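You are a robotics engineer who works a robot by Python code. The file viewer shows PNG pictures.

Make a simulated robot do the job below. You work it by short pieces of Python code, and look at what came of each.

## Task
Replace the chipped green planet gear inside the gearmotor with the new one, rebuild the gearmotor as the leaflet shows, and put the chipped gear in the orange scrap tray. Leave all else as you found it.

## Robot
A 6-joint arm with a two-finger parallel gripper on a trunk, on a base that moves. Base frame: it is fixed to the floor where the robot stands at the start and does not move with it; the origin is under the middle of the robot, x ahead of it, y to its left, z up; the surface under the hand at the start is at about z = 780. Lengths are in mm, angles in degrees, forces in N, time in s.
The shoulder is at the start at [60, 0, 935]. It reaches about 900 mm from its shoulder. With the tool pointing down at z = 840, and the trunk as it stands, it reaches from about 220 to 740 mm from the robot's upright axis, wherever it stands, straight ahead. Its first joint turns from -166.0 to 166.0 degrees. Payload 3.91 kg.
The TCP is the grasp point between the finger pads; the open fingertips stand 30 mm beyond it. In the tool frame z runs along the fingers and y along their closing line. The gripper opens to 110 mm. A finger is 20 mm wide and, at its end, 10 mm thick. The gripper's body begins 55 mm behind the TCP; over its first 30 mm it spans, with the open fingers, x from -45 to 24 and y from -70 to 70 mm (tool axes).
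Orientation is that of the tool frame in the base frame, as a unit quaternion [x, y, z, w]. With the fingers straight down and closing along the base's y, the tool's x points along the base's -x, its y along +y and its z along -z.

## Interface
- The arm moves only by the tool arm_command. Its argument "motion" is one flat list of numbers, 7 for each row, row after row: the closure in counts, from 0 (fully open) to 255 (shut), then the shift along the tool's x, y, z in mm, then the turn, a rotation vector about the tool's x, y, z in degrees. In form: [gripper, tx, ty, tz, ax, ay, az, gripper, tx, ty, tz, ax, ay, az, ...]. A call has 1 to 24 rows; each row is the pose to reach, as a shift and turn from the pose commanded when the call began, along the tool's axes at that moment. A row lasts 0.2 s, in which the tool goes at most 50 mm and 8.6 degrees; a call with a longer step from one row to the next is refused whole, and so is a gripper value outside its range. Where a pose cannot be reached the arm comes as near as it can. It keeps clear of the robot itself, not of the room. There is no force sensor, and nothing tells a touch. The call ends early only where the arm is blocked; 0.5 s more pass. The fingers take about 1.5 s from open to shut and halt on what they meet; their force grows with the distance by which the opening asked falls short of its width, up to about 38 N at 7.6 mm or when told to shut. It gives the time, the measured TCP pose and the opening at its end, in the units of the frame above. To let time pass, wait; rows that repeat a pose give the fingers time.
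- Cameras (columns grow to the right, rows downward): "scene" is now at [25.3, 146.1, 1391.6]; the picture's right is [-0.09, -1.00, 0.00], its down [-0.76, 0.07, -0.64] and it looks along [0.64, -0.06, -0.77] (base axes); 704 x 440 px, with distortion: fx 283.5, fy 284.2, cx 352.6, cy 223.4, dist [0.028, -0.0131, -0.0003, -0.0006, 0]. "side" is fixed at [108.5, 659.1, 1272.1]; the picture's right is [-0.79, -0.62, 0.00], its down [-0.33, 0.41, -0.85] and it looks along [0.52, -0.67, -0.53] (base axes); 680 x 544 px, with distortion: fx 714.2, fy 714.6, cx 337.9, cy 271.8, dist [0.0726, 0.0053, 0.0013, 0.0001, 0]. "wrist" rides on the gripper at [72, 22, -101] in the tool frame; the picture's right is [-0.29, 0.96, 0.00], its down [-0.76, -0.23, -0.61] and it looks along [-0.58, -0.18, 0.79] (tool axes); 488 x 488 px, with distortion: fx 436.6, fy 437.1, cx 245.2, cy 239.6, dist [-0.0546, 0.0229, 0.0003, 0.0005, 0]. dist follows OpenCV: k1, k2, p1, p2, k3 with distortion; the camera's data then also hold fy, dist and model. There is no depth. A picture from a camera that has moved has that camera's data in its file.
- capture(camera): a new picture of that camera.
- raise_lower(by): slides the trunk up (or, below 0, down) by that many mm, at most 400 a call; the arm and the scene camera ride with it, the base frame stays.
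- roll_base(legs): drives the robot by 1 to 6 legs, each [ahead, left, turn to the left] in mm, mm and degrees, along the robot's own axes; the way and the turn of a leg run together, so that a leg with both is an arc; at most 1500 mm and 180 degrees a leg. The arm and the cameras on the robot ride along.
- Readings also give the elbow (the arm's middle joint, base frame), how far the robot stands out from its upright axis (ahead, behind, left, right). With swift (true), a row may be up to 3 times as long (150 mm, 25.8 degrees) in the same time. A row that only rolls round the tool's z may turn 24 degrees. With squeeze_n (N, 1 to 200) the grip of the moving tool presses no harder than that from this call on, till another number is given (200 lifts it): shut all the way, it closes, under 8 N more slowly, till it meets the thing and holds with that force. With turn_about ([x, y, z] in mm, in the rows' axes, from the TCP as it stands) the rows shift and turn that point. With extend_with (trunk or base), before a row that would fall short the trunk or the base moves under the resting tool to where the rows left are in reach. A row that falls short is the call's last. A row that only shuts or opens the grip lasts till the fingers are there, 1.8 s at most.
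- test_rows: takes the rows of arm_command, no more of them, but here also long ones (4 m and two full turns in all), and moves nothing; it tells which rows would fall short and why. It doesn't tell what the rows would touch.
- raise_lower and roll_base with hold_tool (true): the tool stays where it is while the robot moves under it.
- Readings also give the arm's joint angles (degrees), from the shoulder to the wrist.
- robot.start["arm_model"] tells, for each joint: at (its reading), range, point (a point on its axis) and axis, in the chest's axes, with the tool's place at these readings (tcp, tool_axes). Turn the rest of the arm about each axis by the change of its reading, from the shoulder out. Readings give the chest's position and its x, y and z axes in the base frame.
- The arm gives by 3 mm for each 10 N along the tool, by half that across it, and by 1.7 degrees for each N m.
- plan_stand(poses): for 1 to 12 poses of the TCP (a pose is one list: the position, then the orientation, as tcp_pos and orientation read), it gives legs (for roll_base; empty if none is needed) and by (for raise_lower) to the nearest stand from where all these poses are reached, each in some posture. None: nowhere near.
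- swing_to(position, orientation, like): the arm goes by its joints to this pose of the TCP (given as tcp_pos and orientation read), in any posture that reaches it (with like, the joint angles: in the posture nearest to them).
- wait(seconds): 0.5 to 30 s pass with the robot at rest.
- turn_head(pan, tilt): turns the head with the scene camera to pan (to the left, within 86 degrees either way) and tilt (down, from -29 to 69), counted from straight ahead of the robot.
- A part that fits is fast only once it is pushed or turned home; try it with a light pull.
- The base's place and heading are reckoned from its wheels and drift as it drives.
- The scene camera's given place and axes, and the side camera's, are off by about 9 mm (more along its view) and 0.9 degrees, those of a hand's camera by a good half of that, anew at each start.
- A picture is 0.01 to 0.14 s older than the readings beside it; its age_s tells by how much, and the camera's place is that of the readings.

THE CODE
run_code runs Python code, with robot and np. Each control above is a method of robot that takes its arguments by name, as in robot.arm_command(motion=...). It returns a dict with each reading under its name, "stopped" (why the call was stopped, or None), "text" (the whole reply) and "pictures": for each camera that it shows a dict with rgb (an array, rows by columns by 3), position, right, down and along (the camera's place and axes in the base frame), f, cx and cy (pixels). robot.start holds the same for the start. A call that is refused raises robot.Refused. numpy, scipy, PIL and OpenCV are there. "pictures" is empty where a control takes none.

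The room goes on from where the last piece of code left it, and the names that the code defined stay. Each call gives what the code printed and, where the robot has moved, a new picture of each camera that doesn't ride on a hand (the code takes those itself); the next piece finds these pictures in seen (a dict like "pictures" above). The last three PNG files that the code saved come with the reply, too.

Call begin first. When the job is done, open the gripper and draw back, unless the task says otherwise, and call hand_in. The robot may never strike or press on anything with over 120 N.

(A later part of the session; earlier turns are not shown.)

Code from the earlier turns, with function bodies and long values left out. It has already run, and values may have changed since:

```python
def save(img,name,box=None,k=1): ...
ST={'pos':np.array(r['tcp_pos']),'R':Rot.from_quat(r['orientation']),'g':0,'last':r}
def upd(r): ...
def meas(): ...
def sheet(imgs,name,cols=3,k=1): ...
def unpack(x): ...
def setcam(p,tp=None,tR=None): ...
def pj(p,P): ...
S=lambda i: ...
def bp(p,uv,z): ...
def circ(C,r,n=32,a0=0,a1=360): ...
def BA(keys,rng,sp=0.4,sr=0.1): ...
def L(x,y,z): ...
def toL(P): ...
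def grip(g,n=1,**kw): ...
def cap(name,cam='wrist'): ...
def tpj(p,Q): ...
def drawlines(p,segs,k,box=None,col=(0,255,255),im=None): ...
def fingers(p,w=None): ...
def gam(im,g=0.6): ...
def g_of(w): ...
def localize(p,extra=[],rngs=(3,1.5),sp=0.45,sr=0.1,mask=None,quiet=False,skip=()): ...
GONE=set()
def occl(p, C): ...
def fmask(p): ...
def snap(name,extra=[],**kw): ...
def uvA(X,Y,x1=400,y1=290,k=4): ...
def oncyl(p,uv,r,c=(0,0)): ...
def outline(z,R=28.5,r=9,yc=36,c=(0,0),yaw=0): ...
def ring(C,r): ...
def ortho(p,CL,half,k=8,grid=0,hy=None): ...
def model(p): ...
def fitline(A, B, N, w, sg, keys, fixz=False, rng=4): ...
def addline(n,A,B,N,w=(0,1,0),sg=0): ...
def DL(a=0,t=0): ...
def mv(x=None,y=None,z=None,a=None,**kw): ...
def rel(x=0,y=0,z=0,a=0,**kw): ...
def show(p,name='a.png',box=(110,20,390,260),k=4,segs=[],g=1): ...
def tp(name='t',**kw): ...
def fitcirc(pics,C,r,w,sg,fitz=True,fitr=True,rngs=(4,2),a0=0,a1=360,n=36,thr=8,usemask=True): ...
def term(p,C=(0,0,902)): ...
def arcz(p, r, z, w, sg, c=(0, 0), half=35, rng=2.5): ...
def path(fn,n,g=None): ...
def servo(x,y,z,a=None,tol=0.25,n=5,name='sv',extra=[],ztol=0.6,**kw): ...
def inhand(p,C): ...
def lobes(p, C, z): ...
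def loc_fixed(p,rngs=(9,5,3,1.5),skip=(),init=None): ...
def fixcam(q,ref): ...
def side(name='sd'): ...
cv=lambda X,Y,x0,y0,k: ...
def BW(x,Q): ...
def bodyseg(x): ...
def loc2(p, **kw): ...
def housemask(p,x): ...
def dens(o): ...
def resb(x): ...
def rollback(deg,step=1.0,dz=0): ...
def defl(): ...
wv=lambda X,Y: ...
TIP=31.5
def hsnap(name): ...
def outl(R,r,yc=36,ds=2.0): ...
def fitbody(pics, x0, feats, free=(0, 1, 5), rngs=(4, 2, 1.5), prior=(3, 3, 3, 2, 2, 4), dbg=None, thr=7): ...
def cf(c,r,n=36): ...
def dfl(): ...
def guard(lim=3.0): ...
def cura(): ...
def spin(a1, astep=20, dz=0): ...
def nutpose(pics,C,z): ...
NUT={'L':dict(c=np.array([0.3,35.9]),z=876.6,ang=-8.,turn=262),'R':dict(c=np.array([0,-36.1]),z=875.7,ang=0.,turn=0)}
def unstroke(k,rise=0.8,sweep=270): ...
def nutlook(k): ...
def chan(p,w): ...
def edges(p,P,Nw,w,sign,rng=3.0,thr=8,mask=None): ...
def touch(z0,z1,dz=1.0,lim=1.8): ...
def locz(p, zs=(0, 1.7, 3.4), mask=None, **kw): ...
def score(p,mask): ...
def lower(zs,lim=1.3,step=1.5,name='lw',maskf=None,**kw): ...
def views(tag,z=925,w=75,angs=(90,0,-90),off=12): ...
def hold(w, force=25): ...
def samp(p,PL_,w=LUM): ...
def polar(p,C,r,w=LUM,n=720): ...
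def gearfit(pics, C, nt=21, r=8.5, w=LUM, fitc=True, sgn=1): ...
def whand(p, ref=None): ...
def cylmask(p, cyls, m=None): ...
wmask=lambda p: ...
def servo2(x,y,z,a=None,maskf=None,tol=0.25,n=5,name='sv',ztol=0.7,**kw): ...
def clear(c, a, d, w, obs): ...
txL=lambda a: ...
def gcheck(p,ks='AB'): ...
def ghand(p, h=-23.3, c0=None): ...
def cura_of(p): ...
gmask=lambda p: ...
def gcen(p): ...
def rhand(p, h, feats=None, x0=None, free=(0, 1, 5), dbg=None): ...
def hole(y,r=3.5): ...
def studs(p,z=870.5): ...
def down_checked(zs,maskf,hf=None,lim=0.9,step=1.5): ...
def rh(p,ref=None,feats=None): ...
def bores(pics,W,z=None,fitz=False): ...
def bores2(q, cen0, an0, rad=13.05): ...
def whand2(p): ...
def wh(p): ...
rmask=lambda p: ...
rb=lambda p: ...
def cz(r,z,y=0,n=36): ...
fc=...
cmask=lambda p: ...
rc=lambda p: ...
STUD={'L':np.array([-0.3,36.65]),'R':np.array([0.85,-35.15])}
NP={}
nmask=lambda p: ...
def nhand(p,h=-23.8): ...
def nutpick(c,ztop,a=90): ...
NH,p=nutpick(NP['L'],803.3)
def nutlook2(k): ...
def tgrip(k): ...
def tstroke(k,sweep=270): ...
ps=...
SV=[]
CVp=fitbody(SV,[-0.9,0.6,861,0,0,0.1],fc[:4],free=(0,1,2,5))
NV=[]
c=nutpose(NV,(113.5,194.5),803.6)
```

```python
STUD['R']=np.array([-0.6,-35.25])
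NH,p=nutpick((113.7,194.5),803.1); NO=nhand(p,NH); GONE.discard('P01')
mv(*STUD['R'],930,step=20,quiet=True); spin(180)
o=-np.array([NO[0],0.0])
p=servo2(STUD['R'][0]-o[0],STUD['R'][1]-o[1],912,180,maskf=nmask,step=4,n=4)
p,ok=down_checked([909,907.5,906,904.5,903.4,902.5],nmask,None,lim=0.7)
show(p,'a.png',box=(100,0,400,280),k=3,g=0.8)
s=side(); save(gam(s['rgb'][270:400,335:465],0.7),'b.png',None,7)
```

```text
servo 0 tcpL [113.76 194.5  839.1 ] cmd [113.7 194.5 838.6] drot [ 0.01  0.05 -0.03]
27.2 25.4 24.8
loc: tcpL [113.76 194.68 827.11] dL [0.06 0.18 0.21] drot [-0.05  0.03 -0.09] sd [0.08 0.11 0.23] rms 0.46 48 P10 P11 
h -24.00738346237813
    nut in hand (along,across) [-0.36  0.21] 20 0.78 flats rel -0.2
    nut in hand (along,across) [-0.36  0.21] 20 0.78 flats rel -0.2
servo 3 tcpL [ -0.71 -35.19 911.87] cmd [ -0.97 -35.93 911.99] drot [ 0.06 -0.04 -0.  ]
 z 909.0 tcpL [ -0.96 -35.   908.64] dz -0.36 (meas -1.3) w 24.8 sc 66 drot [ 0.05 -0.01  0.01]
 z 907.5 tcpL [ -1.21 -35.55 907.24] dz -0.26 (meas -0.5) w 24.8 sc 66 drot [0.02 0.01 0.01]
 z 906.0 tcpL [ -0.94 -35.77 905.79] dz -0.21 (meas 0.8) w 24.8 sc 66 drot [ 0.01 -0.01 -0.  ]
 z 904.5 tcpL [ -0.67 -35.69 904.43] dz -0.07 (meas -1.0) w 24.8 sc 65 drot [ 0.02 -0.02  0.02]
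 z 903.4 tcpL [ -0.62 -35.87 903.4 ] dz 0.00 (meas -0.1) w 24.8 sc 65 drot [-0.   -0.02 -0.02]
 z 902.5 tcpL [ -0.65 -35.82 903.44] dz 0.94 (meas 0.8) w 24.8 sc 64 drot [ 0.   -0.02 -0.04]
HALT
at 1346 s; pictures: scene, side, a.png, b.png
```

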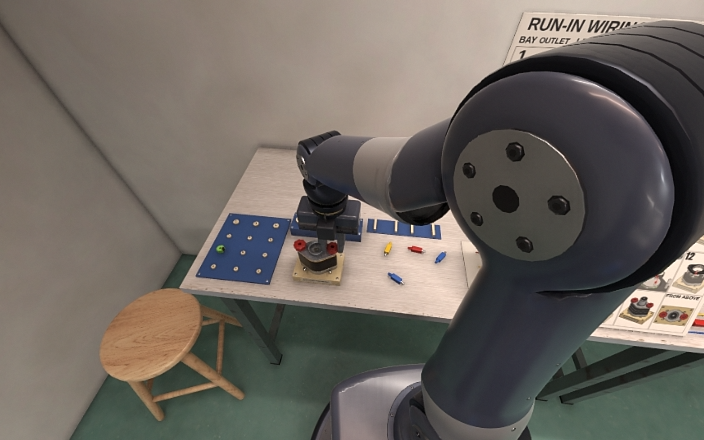

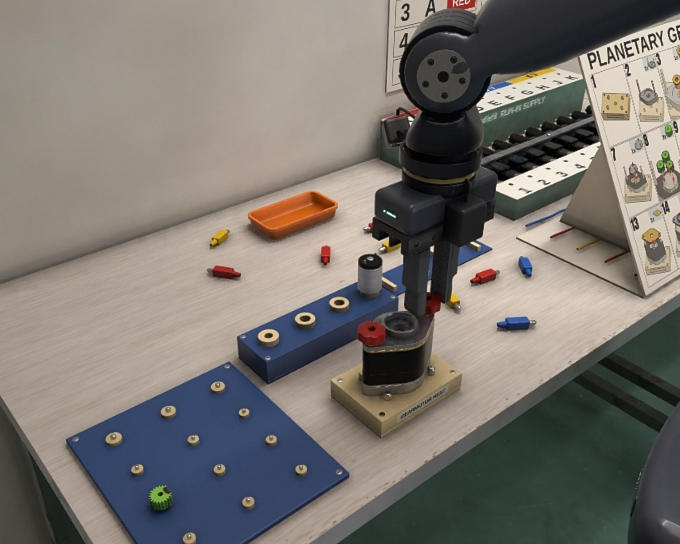

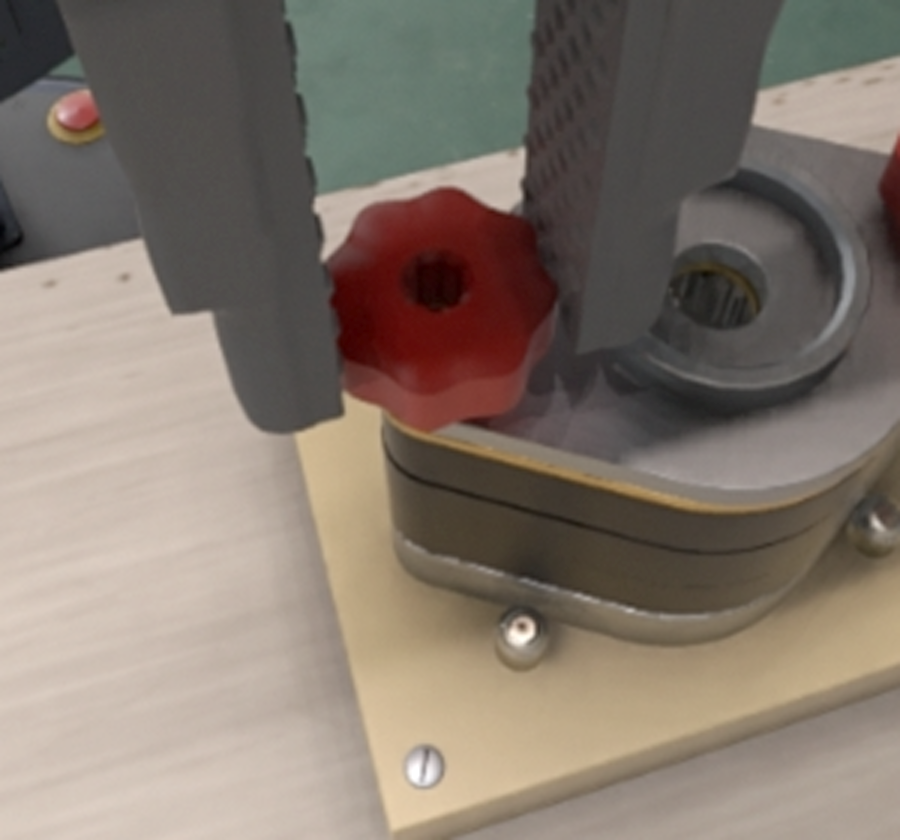

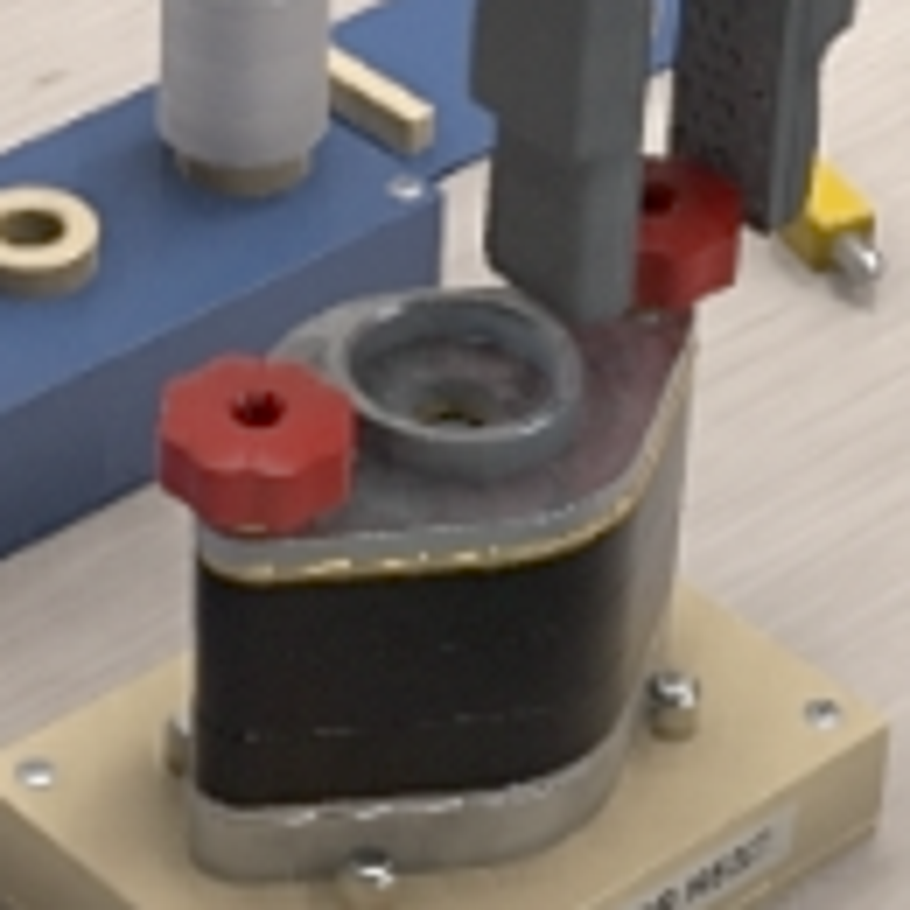

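```python
mv(-0.7,-35.5,902.7,quiet=True)
spin(-90,7,dz=-0.75); upd(robot.wait(seconds=0.5)); p=cap('t0'); locz(p,(0,1.5),mask=nmask(p)); print('tcp',toL(p['etp']),'cmd z %.2f'%toL(ST['pos'])[2],'w',p['w'])
NUT['R']=dict(c=STUD['R'].copy(),z=879.0,ang=0.,turn=270); ps=nutlook2('R')
if NUT['R']['z']<879.25:
    for i in range(3):
        z0=NUT['R']['z']; tstroke('R'); ps=nutlook2('R')
        if not 0.35<z0-NUT['R']['z']<1.2: print('unexpected'); break
sheet([show(u,None,box=(100,0,400,280),k=2,g=0.9) for u in ps],'a.png',cols=3)
```

```text
tcp [ -1.08 -35.91 902.07] cmd z 901.95 w 24.8
   nut R [ -1.13 -35.56 879.07] ang 0.2 [ 0.6  0.2 -0.3] turned 270
R grip w 24.6 tcp [ -1.08 -34.99 902.87]
   end tcp [ -1.14 -35.58 901.03] cmd z 902.62 w 24.6 drot [ 0.01  0.02 -0.  ]
   nut R [ -1.13 -35.49 878.6 ] ang -0.4 [-0.4  0.1 -1. ] turned 540
R grip w 24.5 tcp [ -0.82 -35.11 902.76]
   end tcp [ -1.08 -35.49 901.55] cmd z 902.15 w 24.5 drot [ 0.01  0.   -0.01]
   nut R [ -1.1  -35.73 877.77] ang 0.6 [0.6 0.6 0.5] turned 810
R grip w 24.3 tcp [ -1.15 -35.05 902.04]
   end tcp [ -1.27 -35.63 901.64] cmd z 901.45 w 24.3 drot [ 0.   -0.   -0.04]
   nut R [ -1.05 -35.56 876.33] ang 0.4 [ 0.9 -0.2  0.4] turned 1080
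unexpected
at 1428 s; pictures: scene, side, a.png
```

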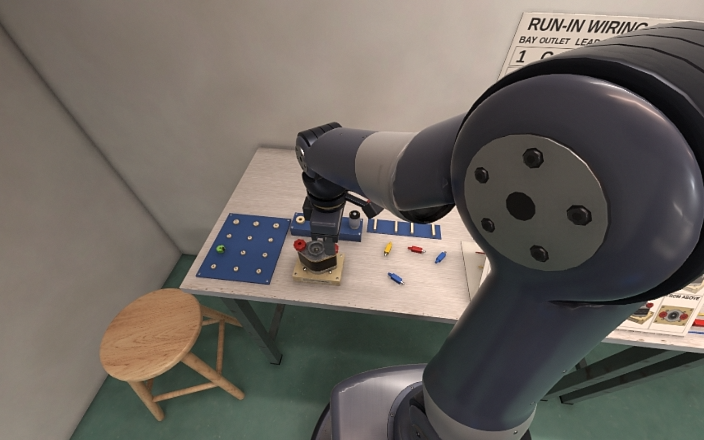

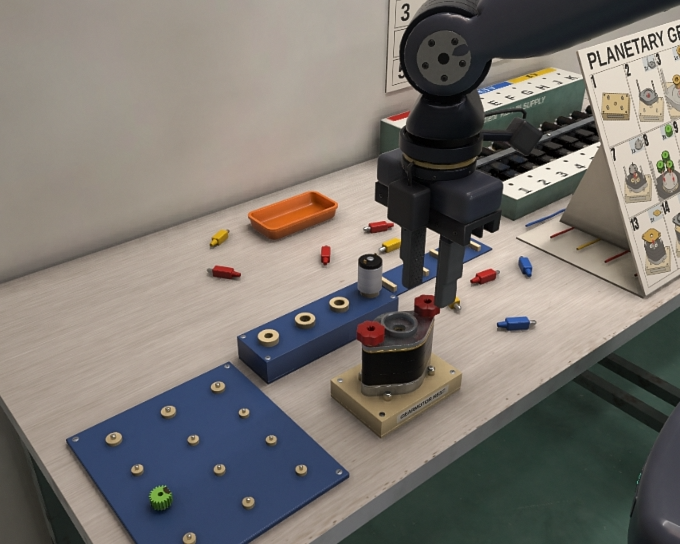

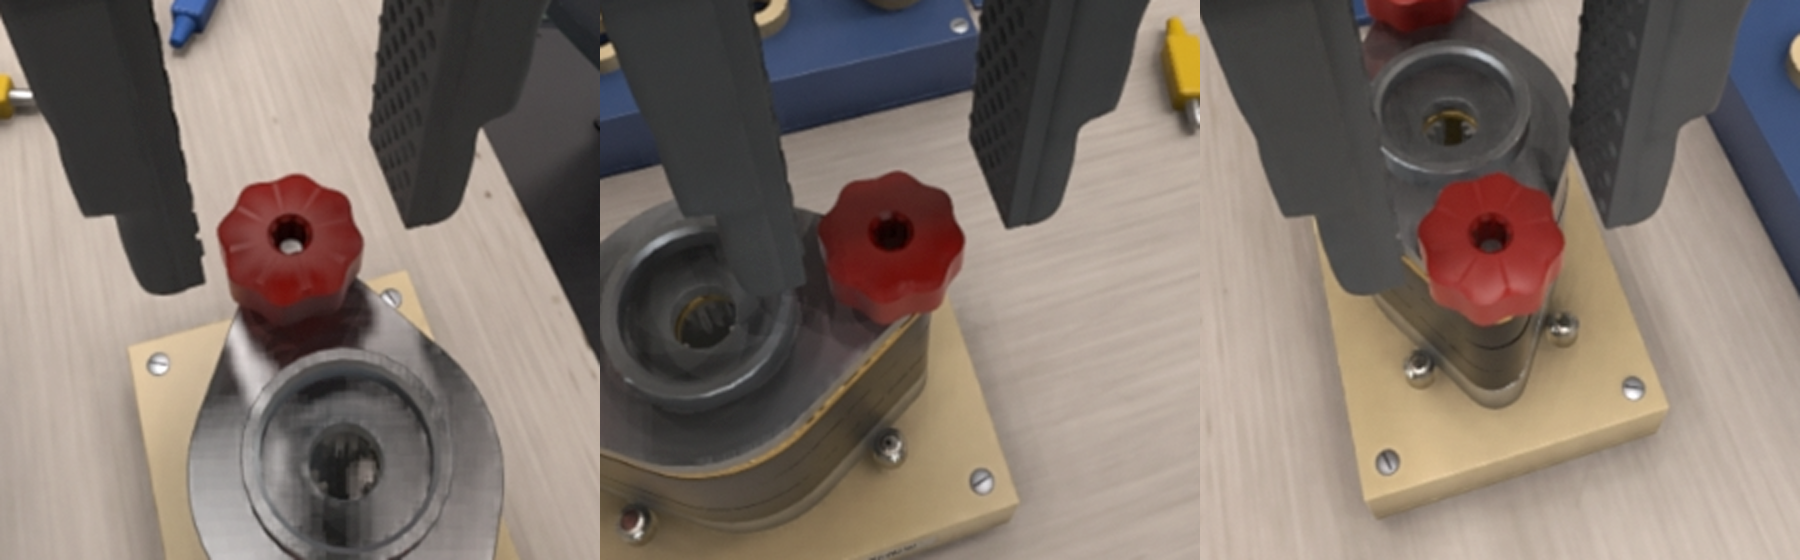

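```python
def nrel(p,h):
    q=dict(p); setcam(q,p['cpos'],p['cR']); c=toL(p['cpos']); a=cura_of(p)
    lb=lobes(q,c[:2],c[2]+h)[0]; return (lb-a+22.5)%45-22.5
def yawlag():
    pm,Rm=meas(); return (Rm*ST['R'].inv()).as_rotvec(degrees=True)[2]
def tfine(k,steps,lim=3.0):
    N=NUT[k]; a0,p=tgrip(k); h=N['z']-toL(p['etp'])[2]; r0=nrel(p,h); w0=p['w']; a=a0; stall=False
    for d in steps:
        a-=d; spin(a,min(5,d/2),dz=-d/360); upd(robot.wait(seconds=0.5)); p=cap('tf'); localize(p,quiet=True,mask=nmask(p)); r=nrel(p,h)-r0; N['turn']+=d; N['z']-=d/360
        print('   turned %d a %.0f slip %.1f w %.1f yawlag %.2f'%(N['turn'],a,r,p['w'],yawlag()),'d',toL(p['etp'])-toL(ST['pos']))
        if r>lim or p['w']>w0+0.4 or yawlag()>1.2: stall=True; break
    return p,stall
NUT['R']['z']=876.7
p,st=tfine('R',[45,45,30,30,20,20,20,20,20,20]); print(st)
show(p,'a.png',box=(100,0,400,280),k=3,g=0.8)
```

```text
R grip w 24.8 tcp [ -0.67 -35.41 903.01]
   turned 1125 a 135 slip -0.6 w 24.8 yawlag -0.04 d [0.27 0.05 0.39]
   turned 1170 a 90 slip -1.5 w 24.8 yawlag 0.01 d [-0.16 -0.18  0.37]
   turned 1200 a 60 slip -1.3 w 24.8 yawlag -0.01 d [-0.2  -0.1   0.11]
   turned 1230 a 30 slip -0.4 w 24.8 yawlag -0.16 d [-0.62 -0.07  0.27]
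   turned 1250 a 10 slip -0.5 w 24.8 yawlag 0.06 d [-0.63  0.05  0.45]
   turned 1270 a -10 slip -0.9 w 24.8 yawlag -0.02 d [-0.47 -0.09  0.2 ]
   turned 1290 a -30 slip -0.5 w 24.8 yawlag -0.21 d [-0.66  0.03  0.16]
   turned 1310 a -50 slip -0.5 w 24.8 yawlag 0.09 d [-0.51  0.13 -0.03]
   turned 1330 a -70 slip -0.6 w 24.8 yawlag 0.05 d [-0.35  0.42  0.06]
   turned 1350 a -90 slip -0.3 w 24.8 yawlag -0.15 d [-0.06  0.22 -0.13]
False
at 1454 s; pictures: scene, side, a.png
```

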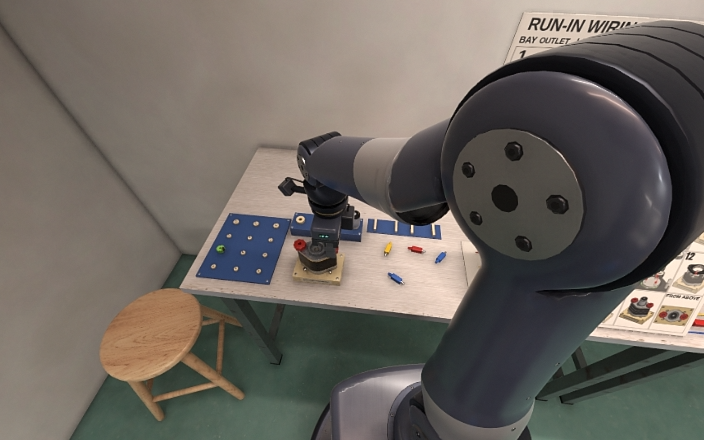

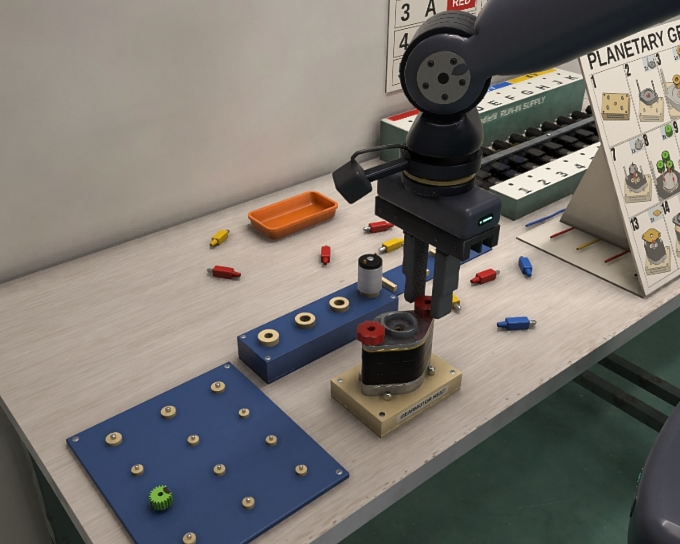

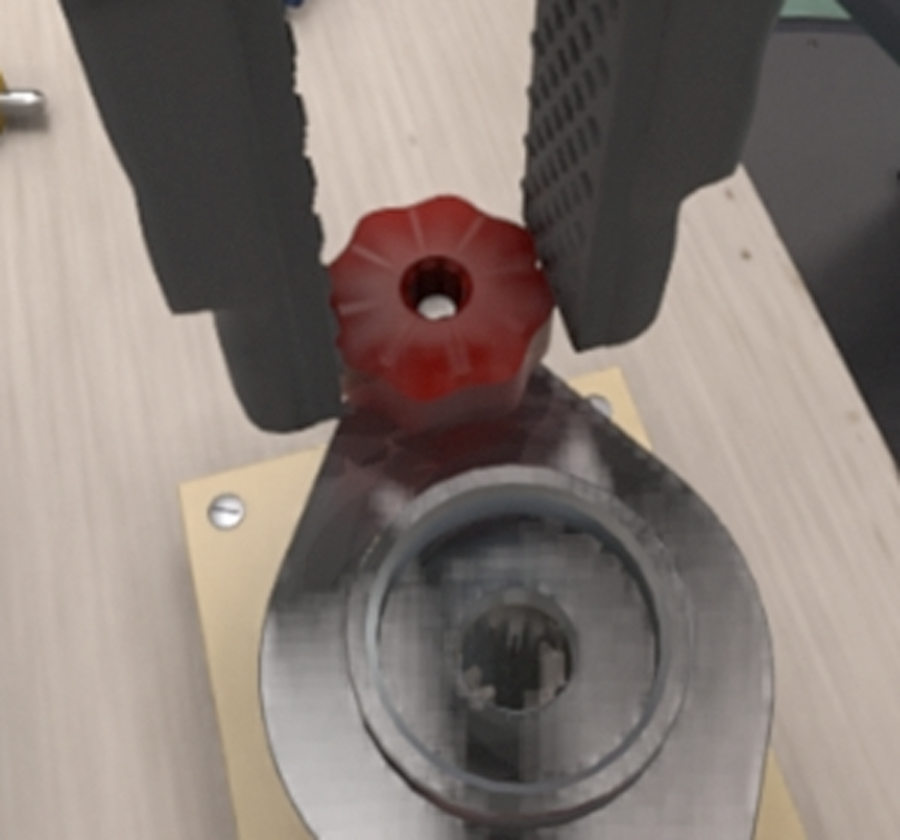

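```python
ps=nutlook2('R')
p,st=tfine('R',[20,15,15]+[10]*22); print(st)
show(p,'a.png',box=(100,0,400,280),k=3,g=0.8)
s=side(); save(gam(s['rgb'][270:400,335:465],0.7),'b.png',None,7)
```

```text
nut R [ -1.07 -35.71 875.7 ] ang 0.4 [0.5 0.4 0.4] turned 1350
R grip w 24.8 tcp [ -1.33 -35.27 901.71]
   turned 1370 a 160 slip -1.0 w 24.8 yawlag 0.13 d [ 0.16  0.28 -0.22]
   turned 1385 a 145 slip 0.2 w 24.8 yawlag 0.10 d [ 0.03  0.31 -0.23]
   turned 1400 a 130 slip 0.2 w 24.8 yawlag 0.28 d [ 0.07  0.64 -0.32]
   turned 1410 a 120 slip -0.4 w 24.8 yawlag 0.10 d [ 0.29  0.27 -0.53]
   turned 1420 a 110 slip -1.0 w 24.8 yawlag 0.31 d [ 0.06  0.42 -0.05]
   turned 1430 a 100 slip 0.4 w 24.8 yawlag 0.01 d [ 0.09  0.15 -0.26]
   turned 1440 a 90 slip -0.9 w 24.8 yawlag -0.06 d [ 0.02  0.06 -0.2 ]
   turned 1450 a 80 slip -1.4 w 24.8 yawlag 0.11 d [ 0.17  0.11 -0.55]
   turned 1460 a 70 slip 0.3 w 24.8 yawlag -0.07 d [ 0.03  0.21 -0.55]
   turned 1470 a 60 slip -0.9 w 24.8 yawlag -0.07 d [ 0.34  0.12 -0.4 ]
   turned 1480 a 50 slip -1.0 w 24.8 yawlag -0.01 d [ 0.38  0.23 -0.23]
   turned 1490 a 40 slip -1.6 w 24.8 yawlag -0.06 d [-0.01 -0.   -0.44]
   turned 1500 a 30 slip -0.5 w 24.8 yawlag 0.34 d [ 0.1   0.24 -0.32]
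   turned 1510 a 20 slip -0.4 w 24.8 yawlag 0.19 d [ 0.04  0.18 -0.22]
   turned 1520 a 10 slip -0.3 w 24.8 yawlag 0.22 d [-0.1   0.07 -0.26]
   turned 1530 a 0 slip -0.4 w 24.8 yawlag 0.35 d [-0.04  0.22  0.06]
   turned 1540 a -10 slip 0.0 w 24.8 yawlag 0.14 d [ 0.26 -0.06 -0.28]
   turned 1550 a -20 slip 0.2 w 24.8 yawlag 0.24 d [ 0.19 -0.04  0.1 ]
   turned 1560 a -30 slip -0.0 w 24.8 yawlag -0.17 d [-0.2   0.02  0.23]
   turned 1570 a -40 slip 0.5 w 24.8 yawlag 0.44 d [-0.09  0.24  0.16]
   turned 1580 a -50 slip 0.4 w 24.8 yawlag 0.18 d [-0.05 -0.    0.01]
   turned 1590 a -60 slip 0.5 w 24.8 yawlag 0.10 d [ 0.02  0.02 -0.04]
   turned 1600 a -70 slip 2.0 w 24.8 yawlag 0.15 d [-0.02  0.13 -0.38]
   turned 1610 a -80 slip 6.9 w 24.7 yawlag 0.50 d [ 0.15  0.02 -0.1 ]
True
at 1509 s; pictures: scene, side, a.png, b.png
```

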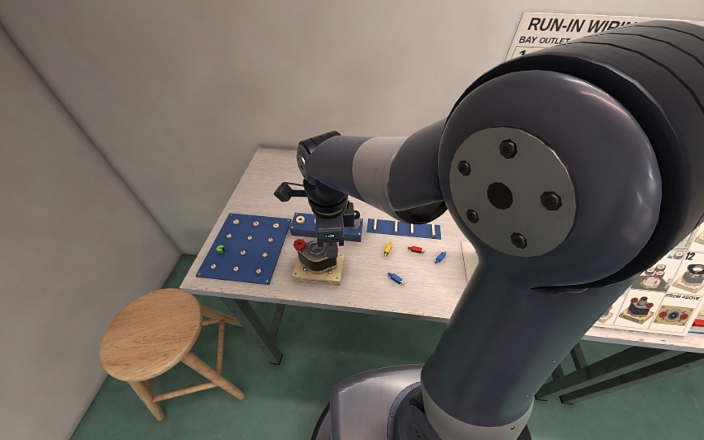

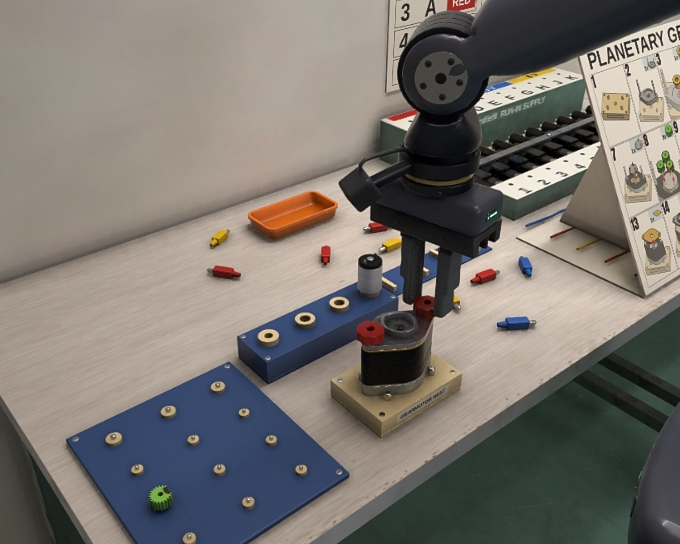

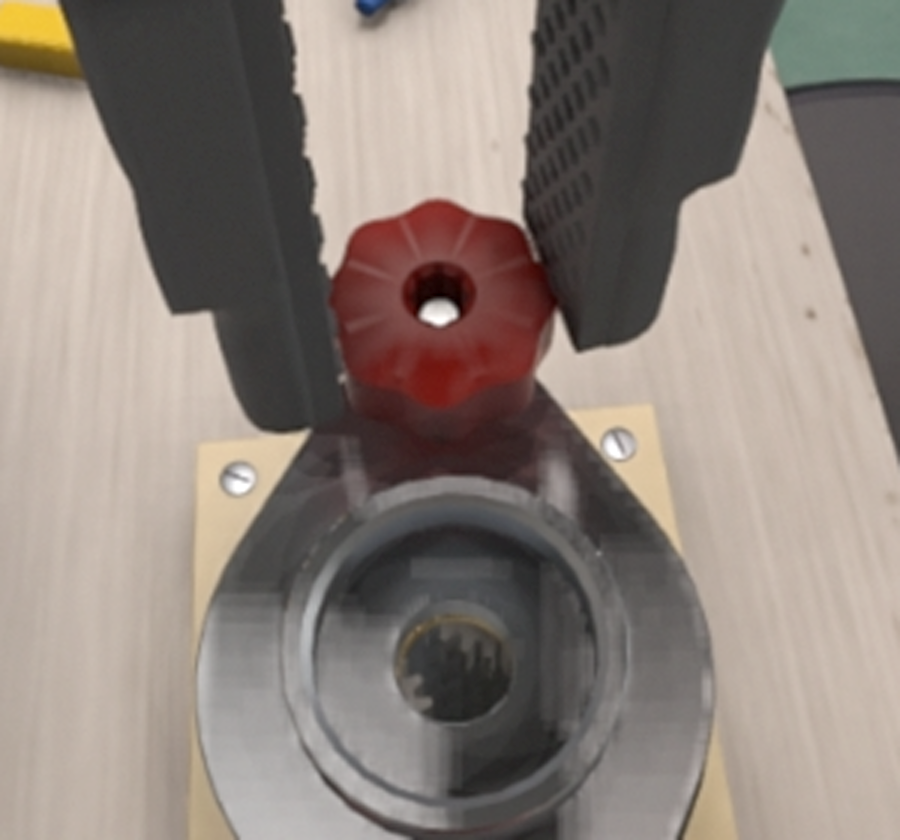

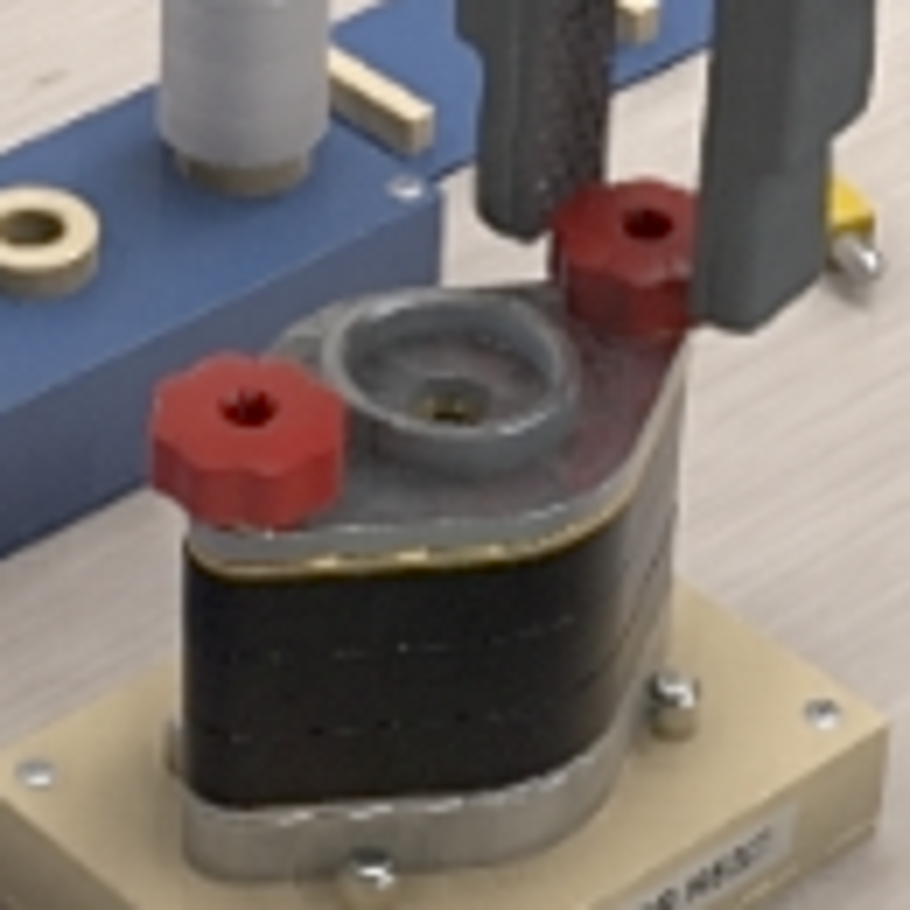

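```python
h=-26.3; r0=nrel(p,h); spin(cura()-8,2); upd(robot.wait(seconds=0.5)); p=cap('tf2'); localize(p,quiet=True,mask=nmask(p)); print('slip more',nrel(p,h)-r0,p['w'],yawlag(),toL(p['etp'])-toL(ST['pos']))
NUT['R']['z']=875.5; ps=nutlook2('R')
CVp=fitbody(ps,[0.5,0.5,861,0,0,-2],fc[:3],free=(0,1,2,3,4,5),dbg='b.png',rngs=(6,3,1.5))
sheet([show(u,None,box=(100,0,400,280),k=2,g=0.9) for u in ps],'a.png',cols=3)
```

```text
slip more 3.5782478954575367 24.7 0.30560218397733513 [ 0.08  0.29 -0.38]
   nut R [ -1.36 -35.43 875.3 ] ang 14.0 [14.2 14.  13.9] turned 1610
fit [  0.13  -0.06 860.7    0.52  -0.84  -0.96] n 171 rms 0.75 sd [0.03 0.04 0.06 0.19 0.2  0.19]
at 1522 s; pictures: scene, side, a.png
```

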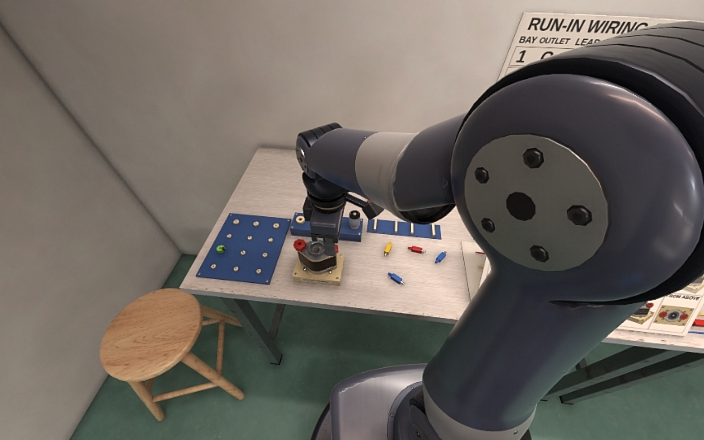

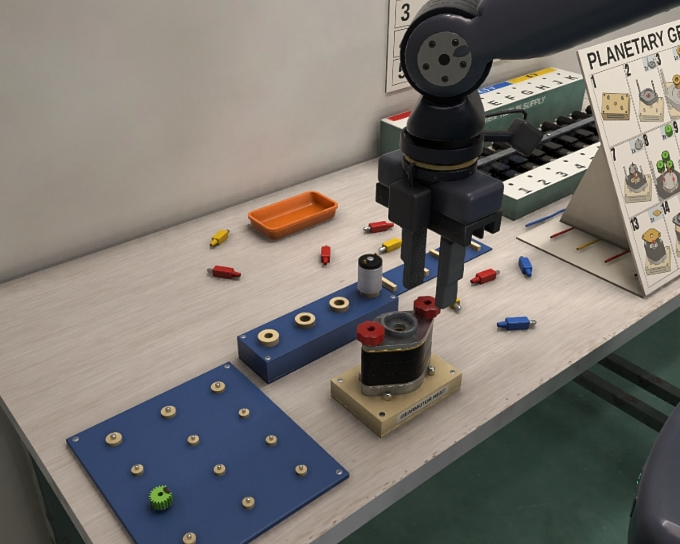

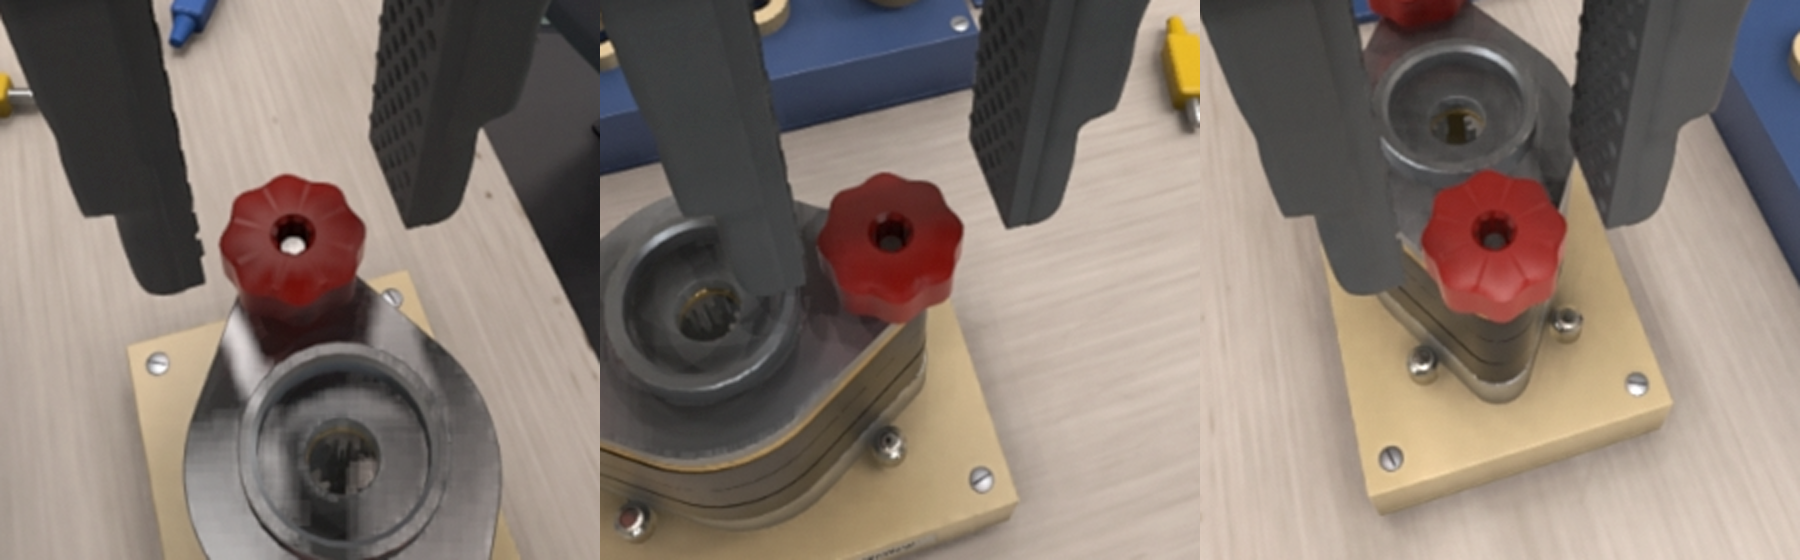

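```python
mv(z=918,quiet=True); NUT['L']['c']=np.array([1.0,36.2]); mv(*NUT['L']['c'],quiet=True); ps=nutlook2('L')
p,st=tfine('L',[60,60,45,45,30,30]); print(st)
ps=nutlook2('L')
sheet([show(u,None,box=(100,0,400,280),k=2,g=0.9) for u in ps],'a.png',cols=3)
```

```text
nut L [  0.46  36.34 876.79] ang -0.6 [ 0.1 -0.4 -1.4] turned 1080
L grip w 24.4 tcp [  0.09  36.6  902.5 ]
   turned 1140 a 119 slip -1.1 w 24.4 yawlag 0.34 d [-0.24  0.65  0.31]
   turned 1200 a 59 slip -0.2 w 24.4 yawlag 0.03 d [-0.14  0.12  0.31]
   turned 1245 a 14 slip -0.2 w 24.4 yawlag -0.03 d [-0.68 -0.16  0.43]
   turned 1290 a -31 slip -0.3 w 24.4 yawlag 0.08 d [-0.59 -0.29  0.73]
   turned 1320 a -61 slip 0.8 w 24.4 yawlag -0.07 d [-0.38 -0.21  0.38]
   turned 1350 a -91 slip -0.1 w 24.4 yawlag -0.07 d [-0.49 -0.26  0.54]
False
   nut L [ -0.04  36.09 875.99] ang -0.4 [-0.5 -0.1 -0.7] turned 1350
at 1564 s; pictures: scene, side, a.png
```

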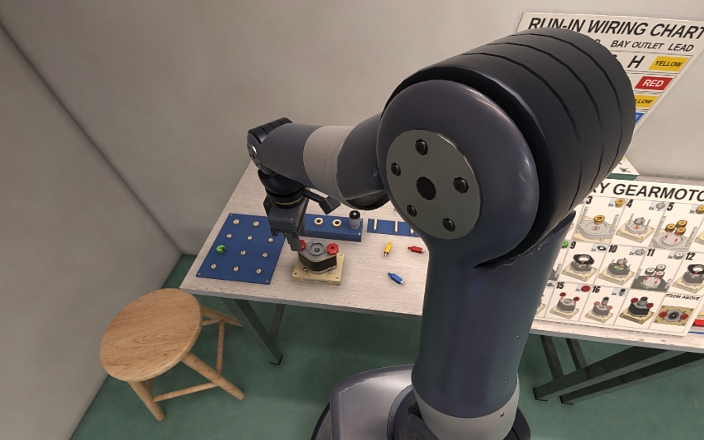

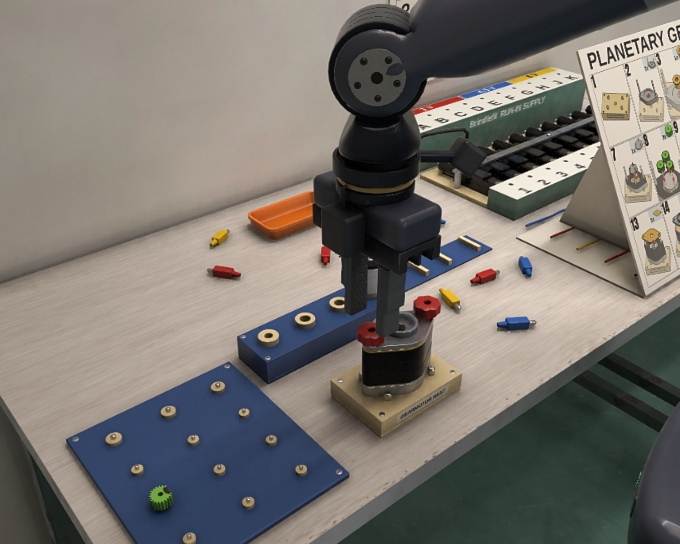

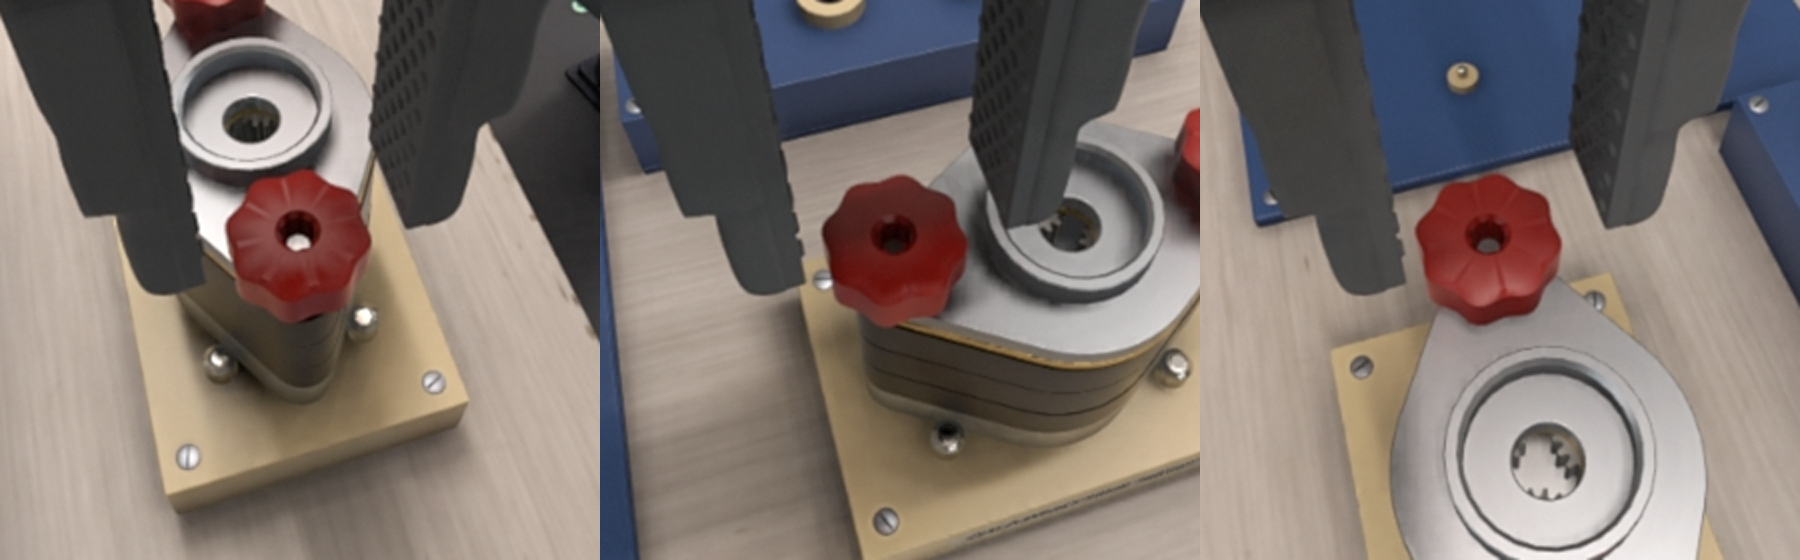

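```python
p,st=tfine('L',[30,30,20,20,20]+[15]*4+[10]*11); print(st)
show(p,'a.png',box=(100,0,400,280),k=3,g=0.8)
s=side(); save(gam(s['rgb'][270:400,335:465],0.7),'b.png',None,7)
```

```text
L grip w 24.8 tcp [ -0.15  36.4  902.53]
   turned 1380 a 150 slip -0.5 w 24.8 yawlag -0.04 d [0.06 0.59 0.17]
   turned 1410 a 120 slip -1.1 w 24.8 yawlag -0.03 d [0.27 0.66 0.47]
   turned 1430 a 100 slip -0.2 w 24.8 yawlag 0.06 d [0.52 0.63 0.82]
   turned 1450 a 80 slip 0.3 w 24.8 yawlag -0.03 d [0.67 0.62 0.59]
   turned 1470 a 60 slip -0.3 w 24.8 yawlag 0.16 d [0.61 0.69 0.5 ]
   turned 1485 a 45 slip -0.2 w 24.8 yawlag 0.18 d [0.6  0.62 0.64]
   turned 1500 a 30 slip -0.2 w 24.8 yawlag 0.27 d [0.59 0.48 0.64]
   turned 1515 a 15 slip -0.2 w 24.8 yawlag 0.08 d [0.26 0.4  0.69]
   turned 1530 a -0 slip 3.8 w 24.8 yawlag 0.39 d [-0.01  0.1   0.74]
True
at 1586 s; pictures: scene, side, a.png, b.png
```

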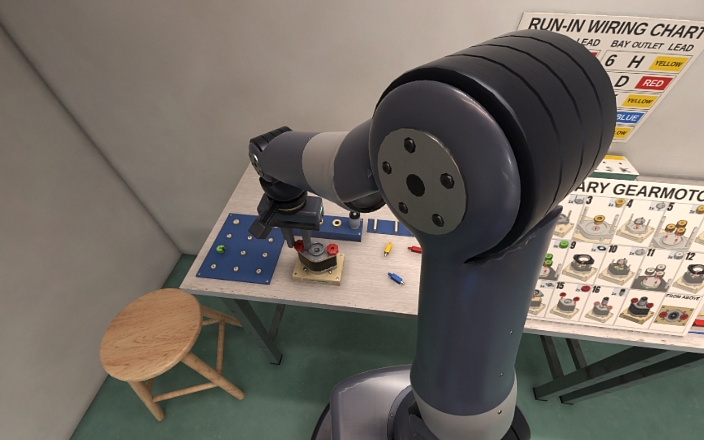

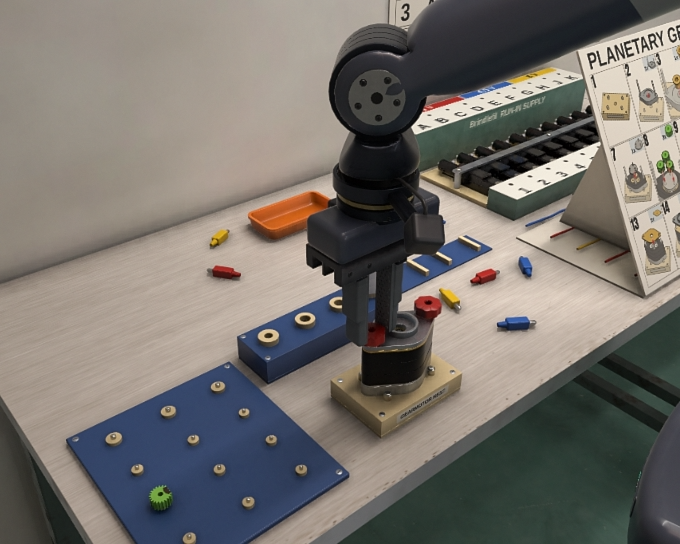

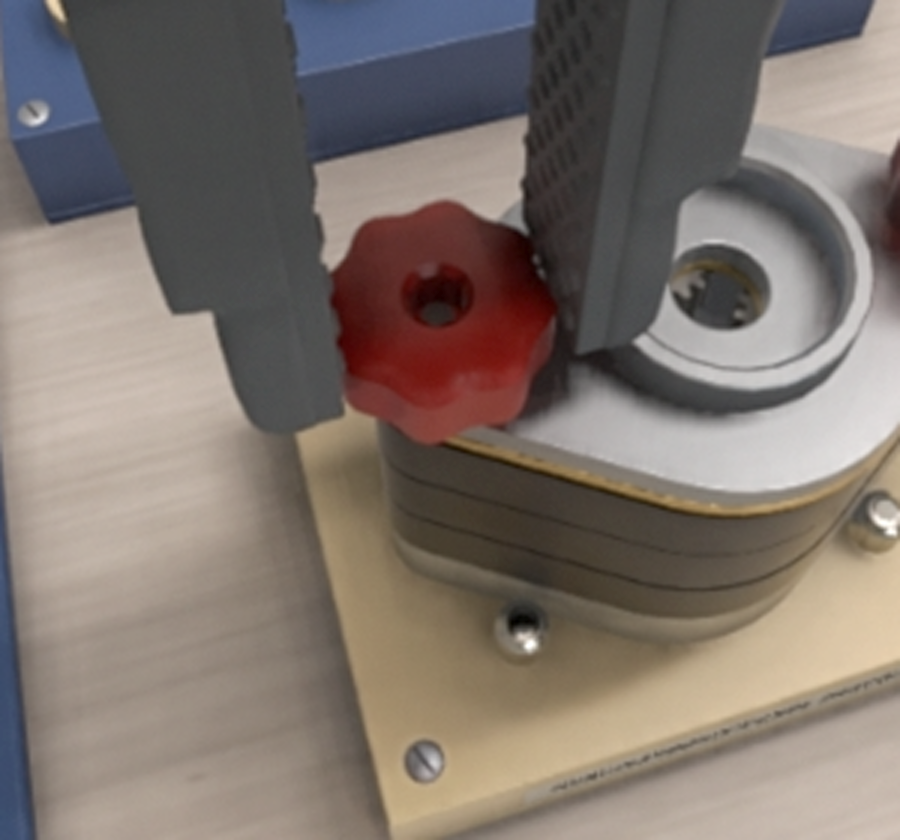

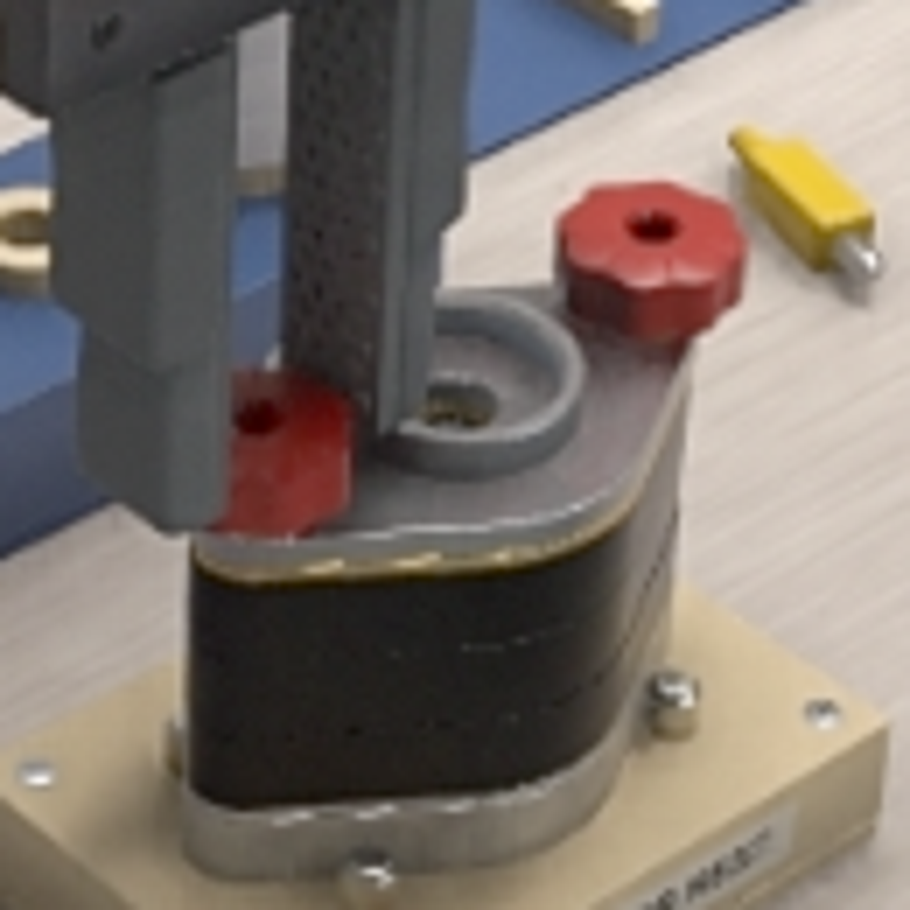

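```python
def snug(k,p,nmax=6,d=6):
    h=NUT[k]['z']-toL(p['etp'])[2]; r0=nrel(p,h); full=0
    for i in range(nmax):
        spin(cura()-d,2); upd(robot.wait(seconds=0.5)); p=cap('tf2'); localize(p,quiet=True,mask=nmask(p)); r=nrel(p,h); s_=(r-r0+22.5)%45-22.5; r0=r
        e=toL(p['etp'])-toL(ST['pos']); print('   slip %.1f of %d'%(s_,d),p['w'],'lag %.2f'%yawlag(),e)
        full=full+1 if s_>0.7*d else 0
        if full>=2 or np.abs(e).max()>1.8: break
    return p
p=snug('L',p); NUT['L']['z']=875.5; ps=nutlook2('L')
mv(z=918,quiet=True); mv(*NUT['R']['c'],quiet=True); ps2=nutlook2('R')
a0,p=tgrip('R'); p=snug('R',p); ps2=nutlook2('R')
sheet([show(u,None,box=(100,0,400,280),k=2,g=0.9) for u in ps+ps2],'a.png',cols=3)
```

```text
slip 6.6 of 6 24.8 lag 0.38 [-0.03  0.09  0.53]
   slip 7.2 of 6 24.2 lag 0.65 [-0.67  0.44  0.61]
   nut L [  0.69  36.08 875.54] ang 2.7 [3. 3. 2.] turned 1530
   nut R [ -1.19 -35.83 875.21] ang 14.2 [14.4 14.9 13.4] turned 1610
R grip w 24.9 tcp [ -1.58 -35.53 902.91]
   slip 3.7 of 6 24.8 lag 0.02 [-0.18  0.14  0.38]
   slip 3.8 of 6 24.8 lag 0.05 [-0.36  0.08  0.33]
   slip 4.3 of 6 24.6 lag 0.05 [0.37 0.15 0.2 ]
   slip 3.9 of 6 24.4 lag 0.12 [0.35 0.16 0.14]
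   slip 4.6 of 6 24.7 lag 0.14 [0.14 0.16 0.26]
   slip 3.3 of 6 24.7 lag 0.41 [-0.01  0.28  0.39]
   nut R [ -0.97 -36.01 875.42] ang 2.5 [3.1 2.4 2. ] turned 1610
at 1629 s; pictures: scene, side, a.png
```

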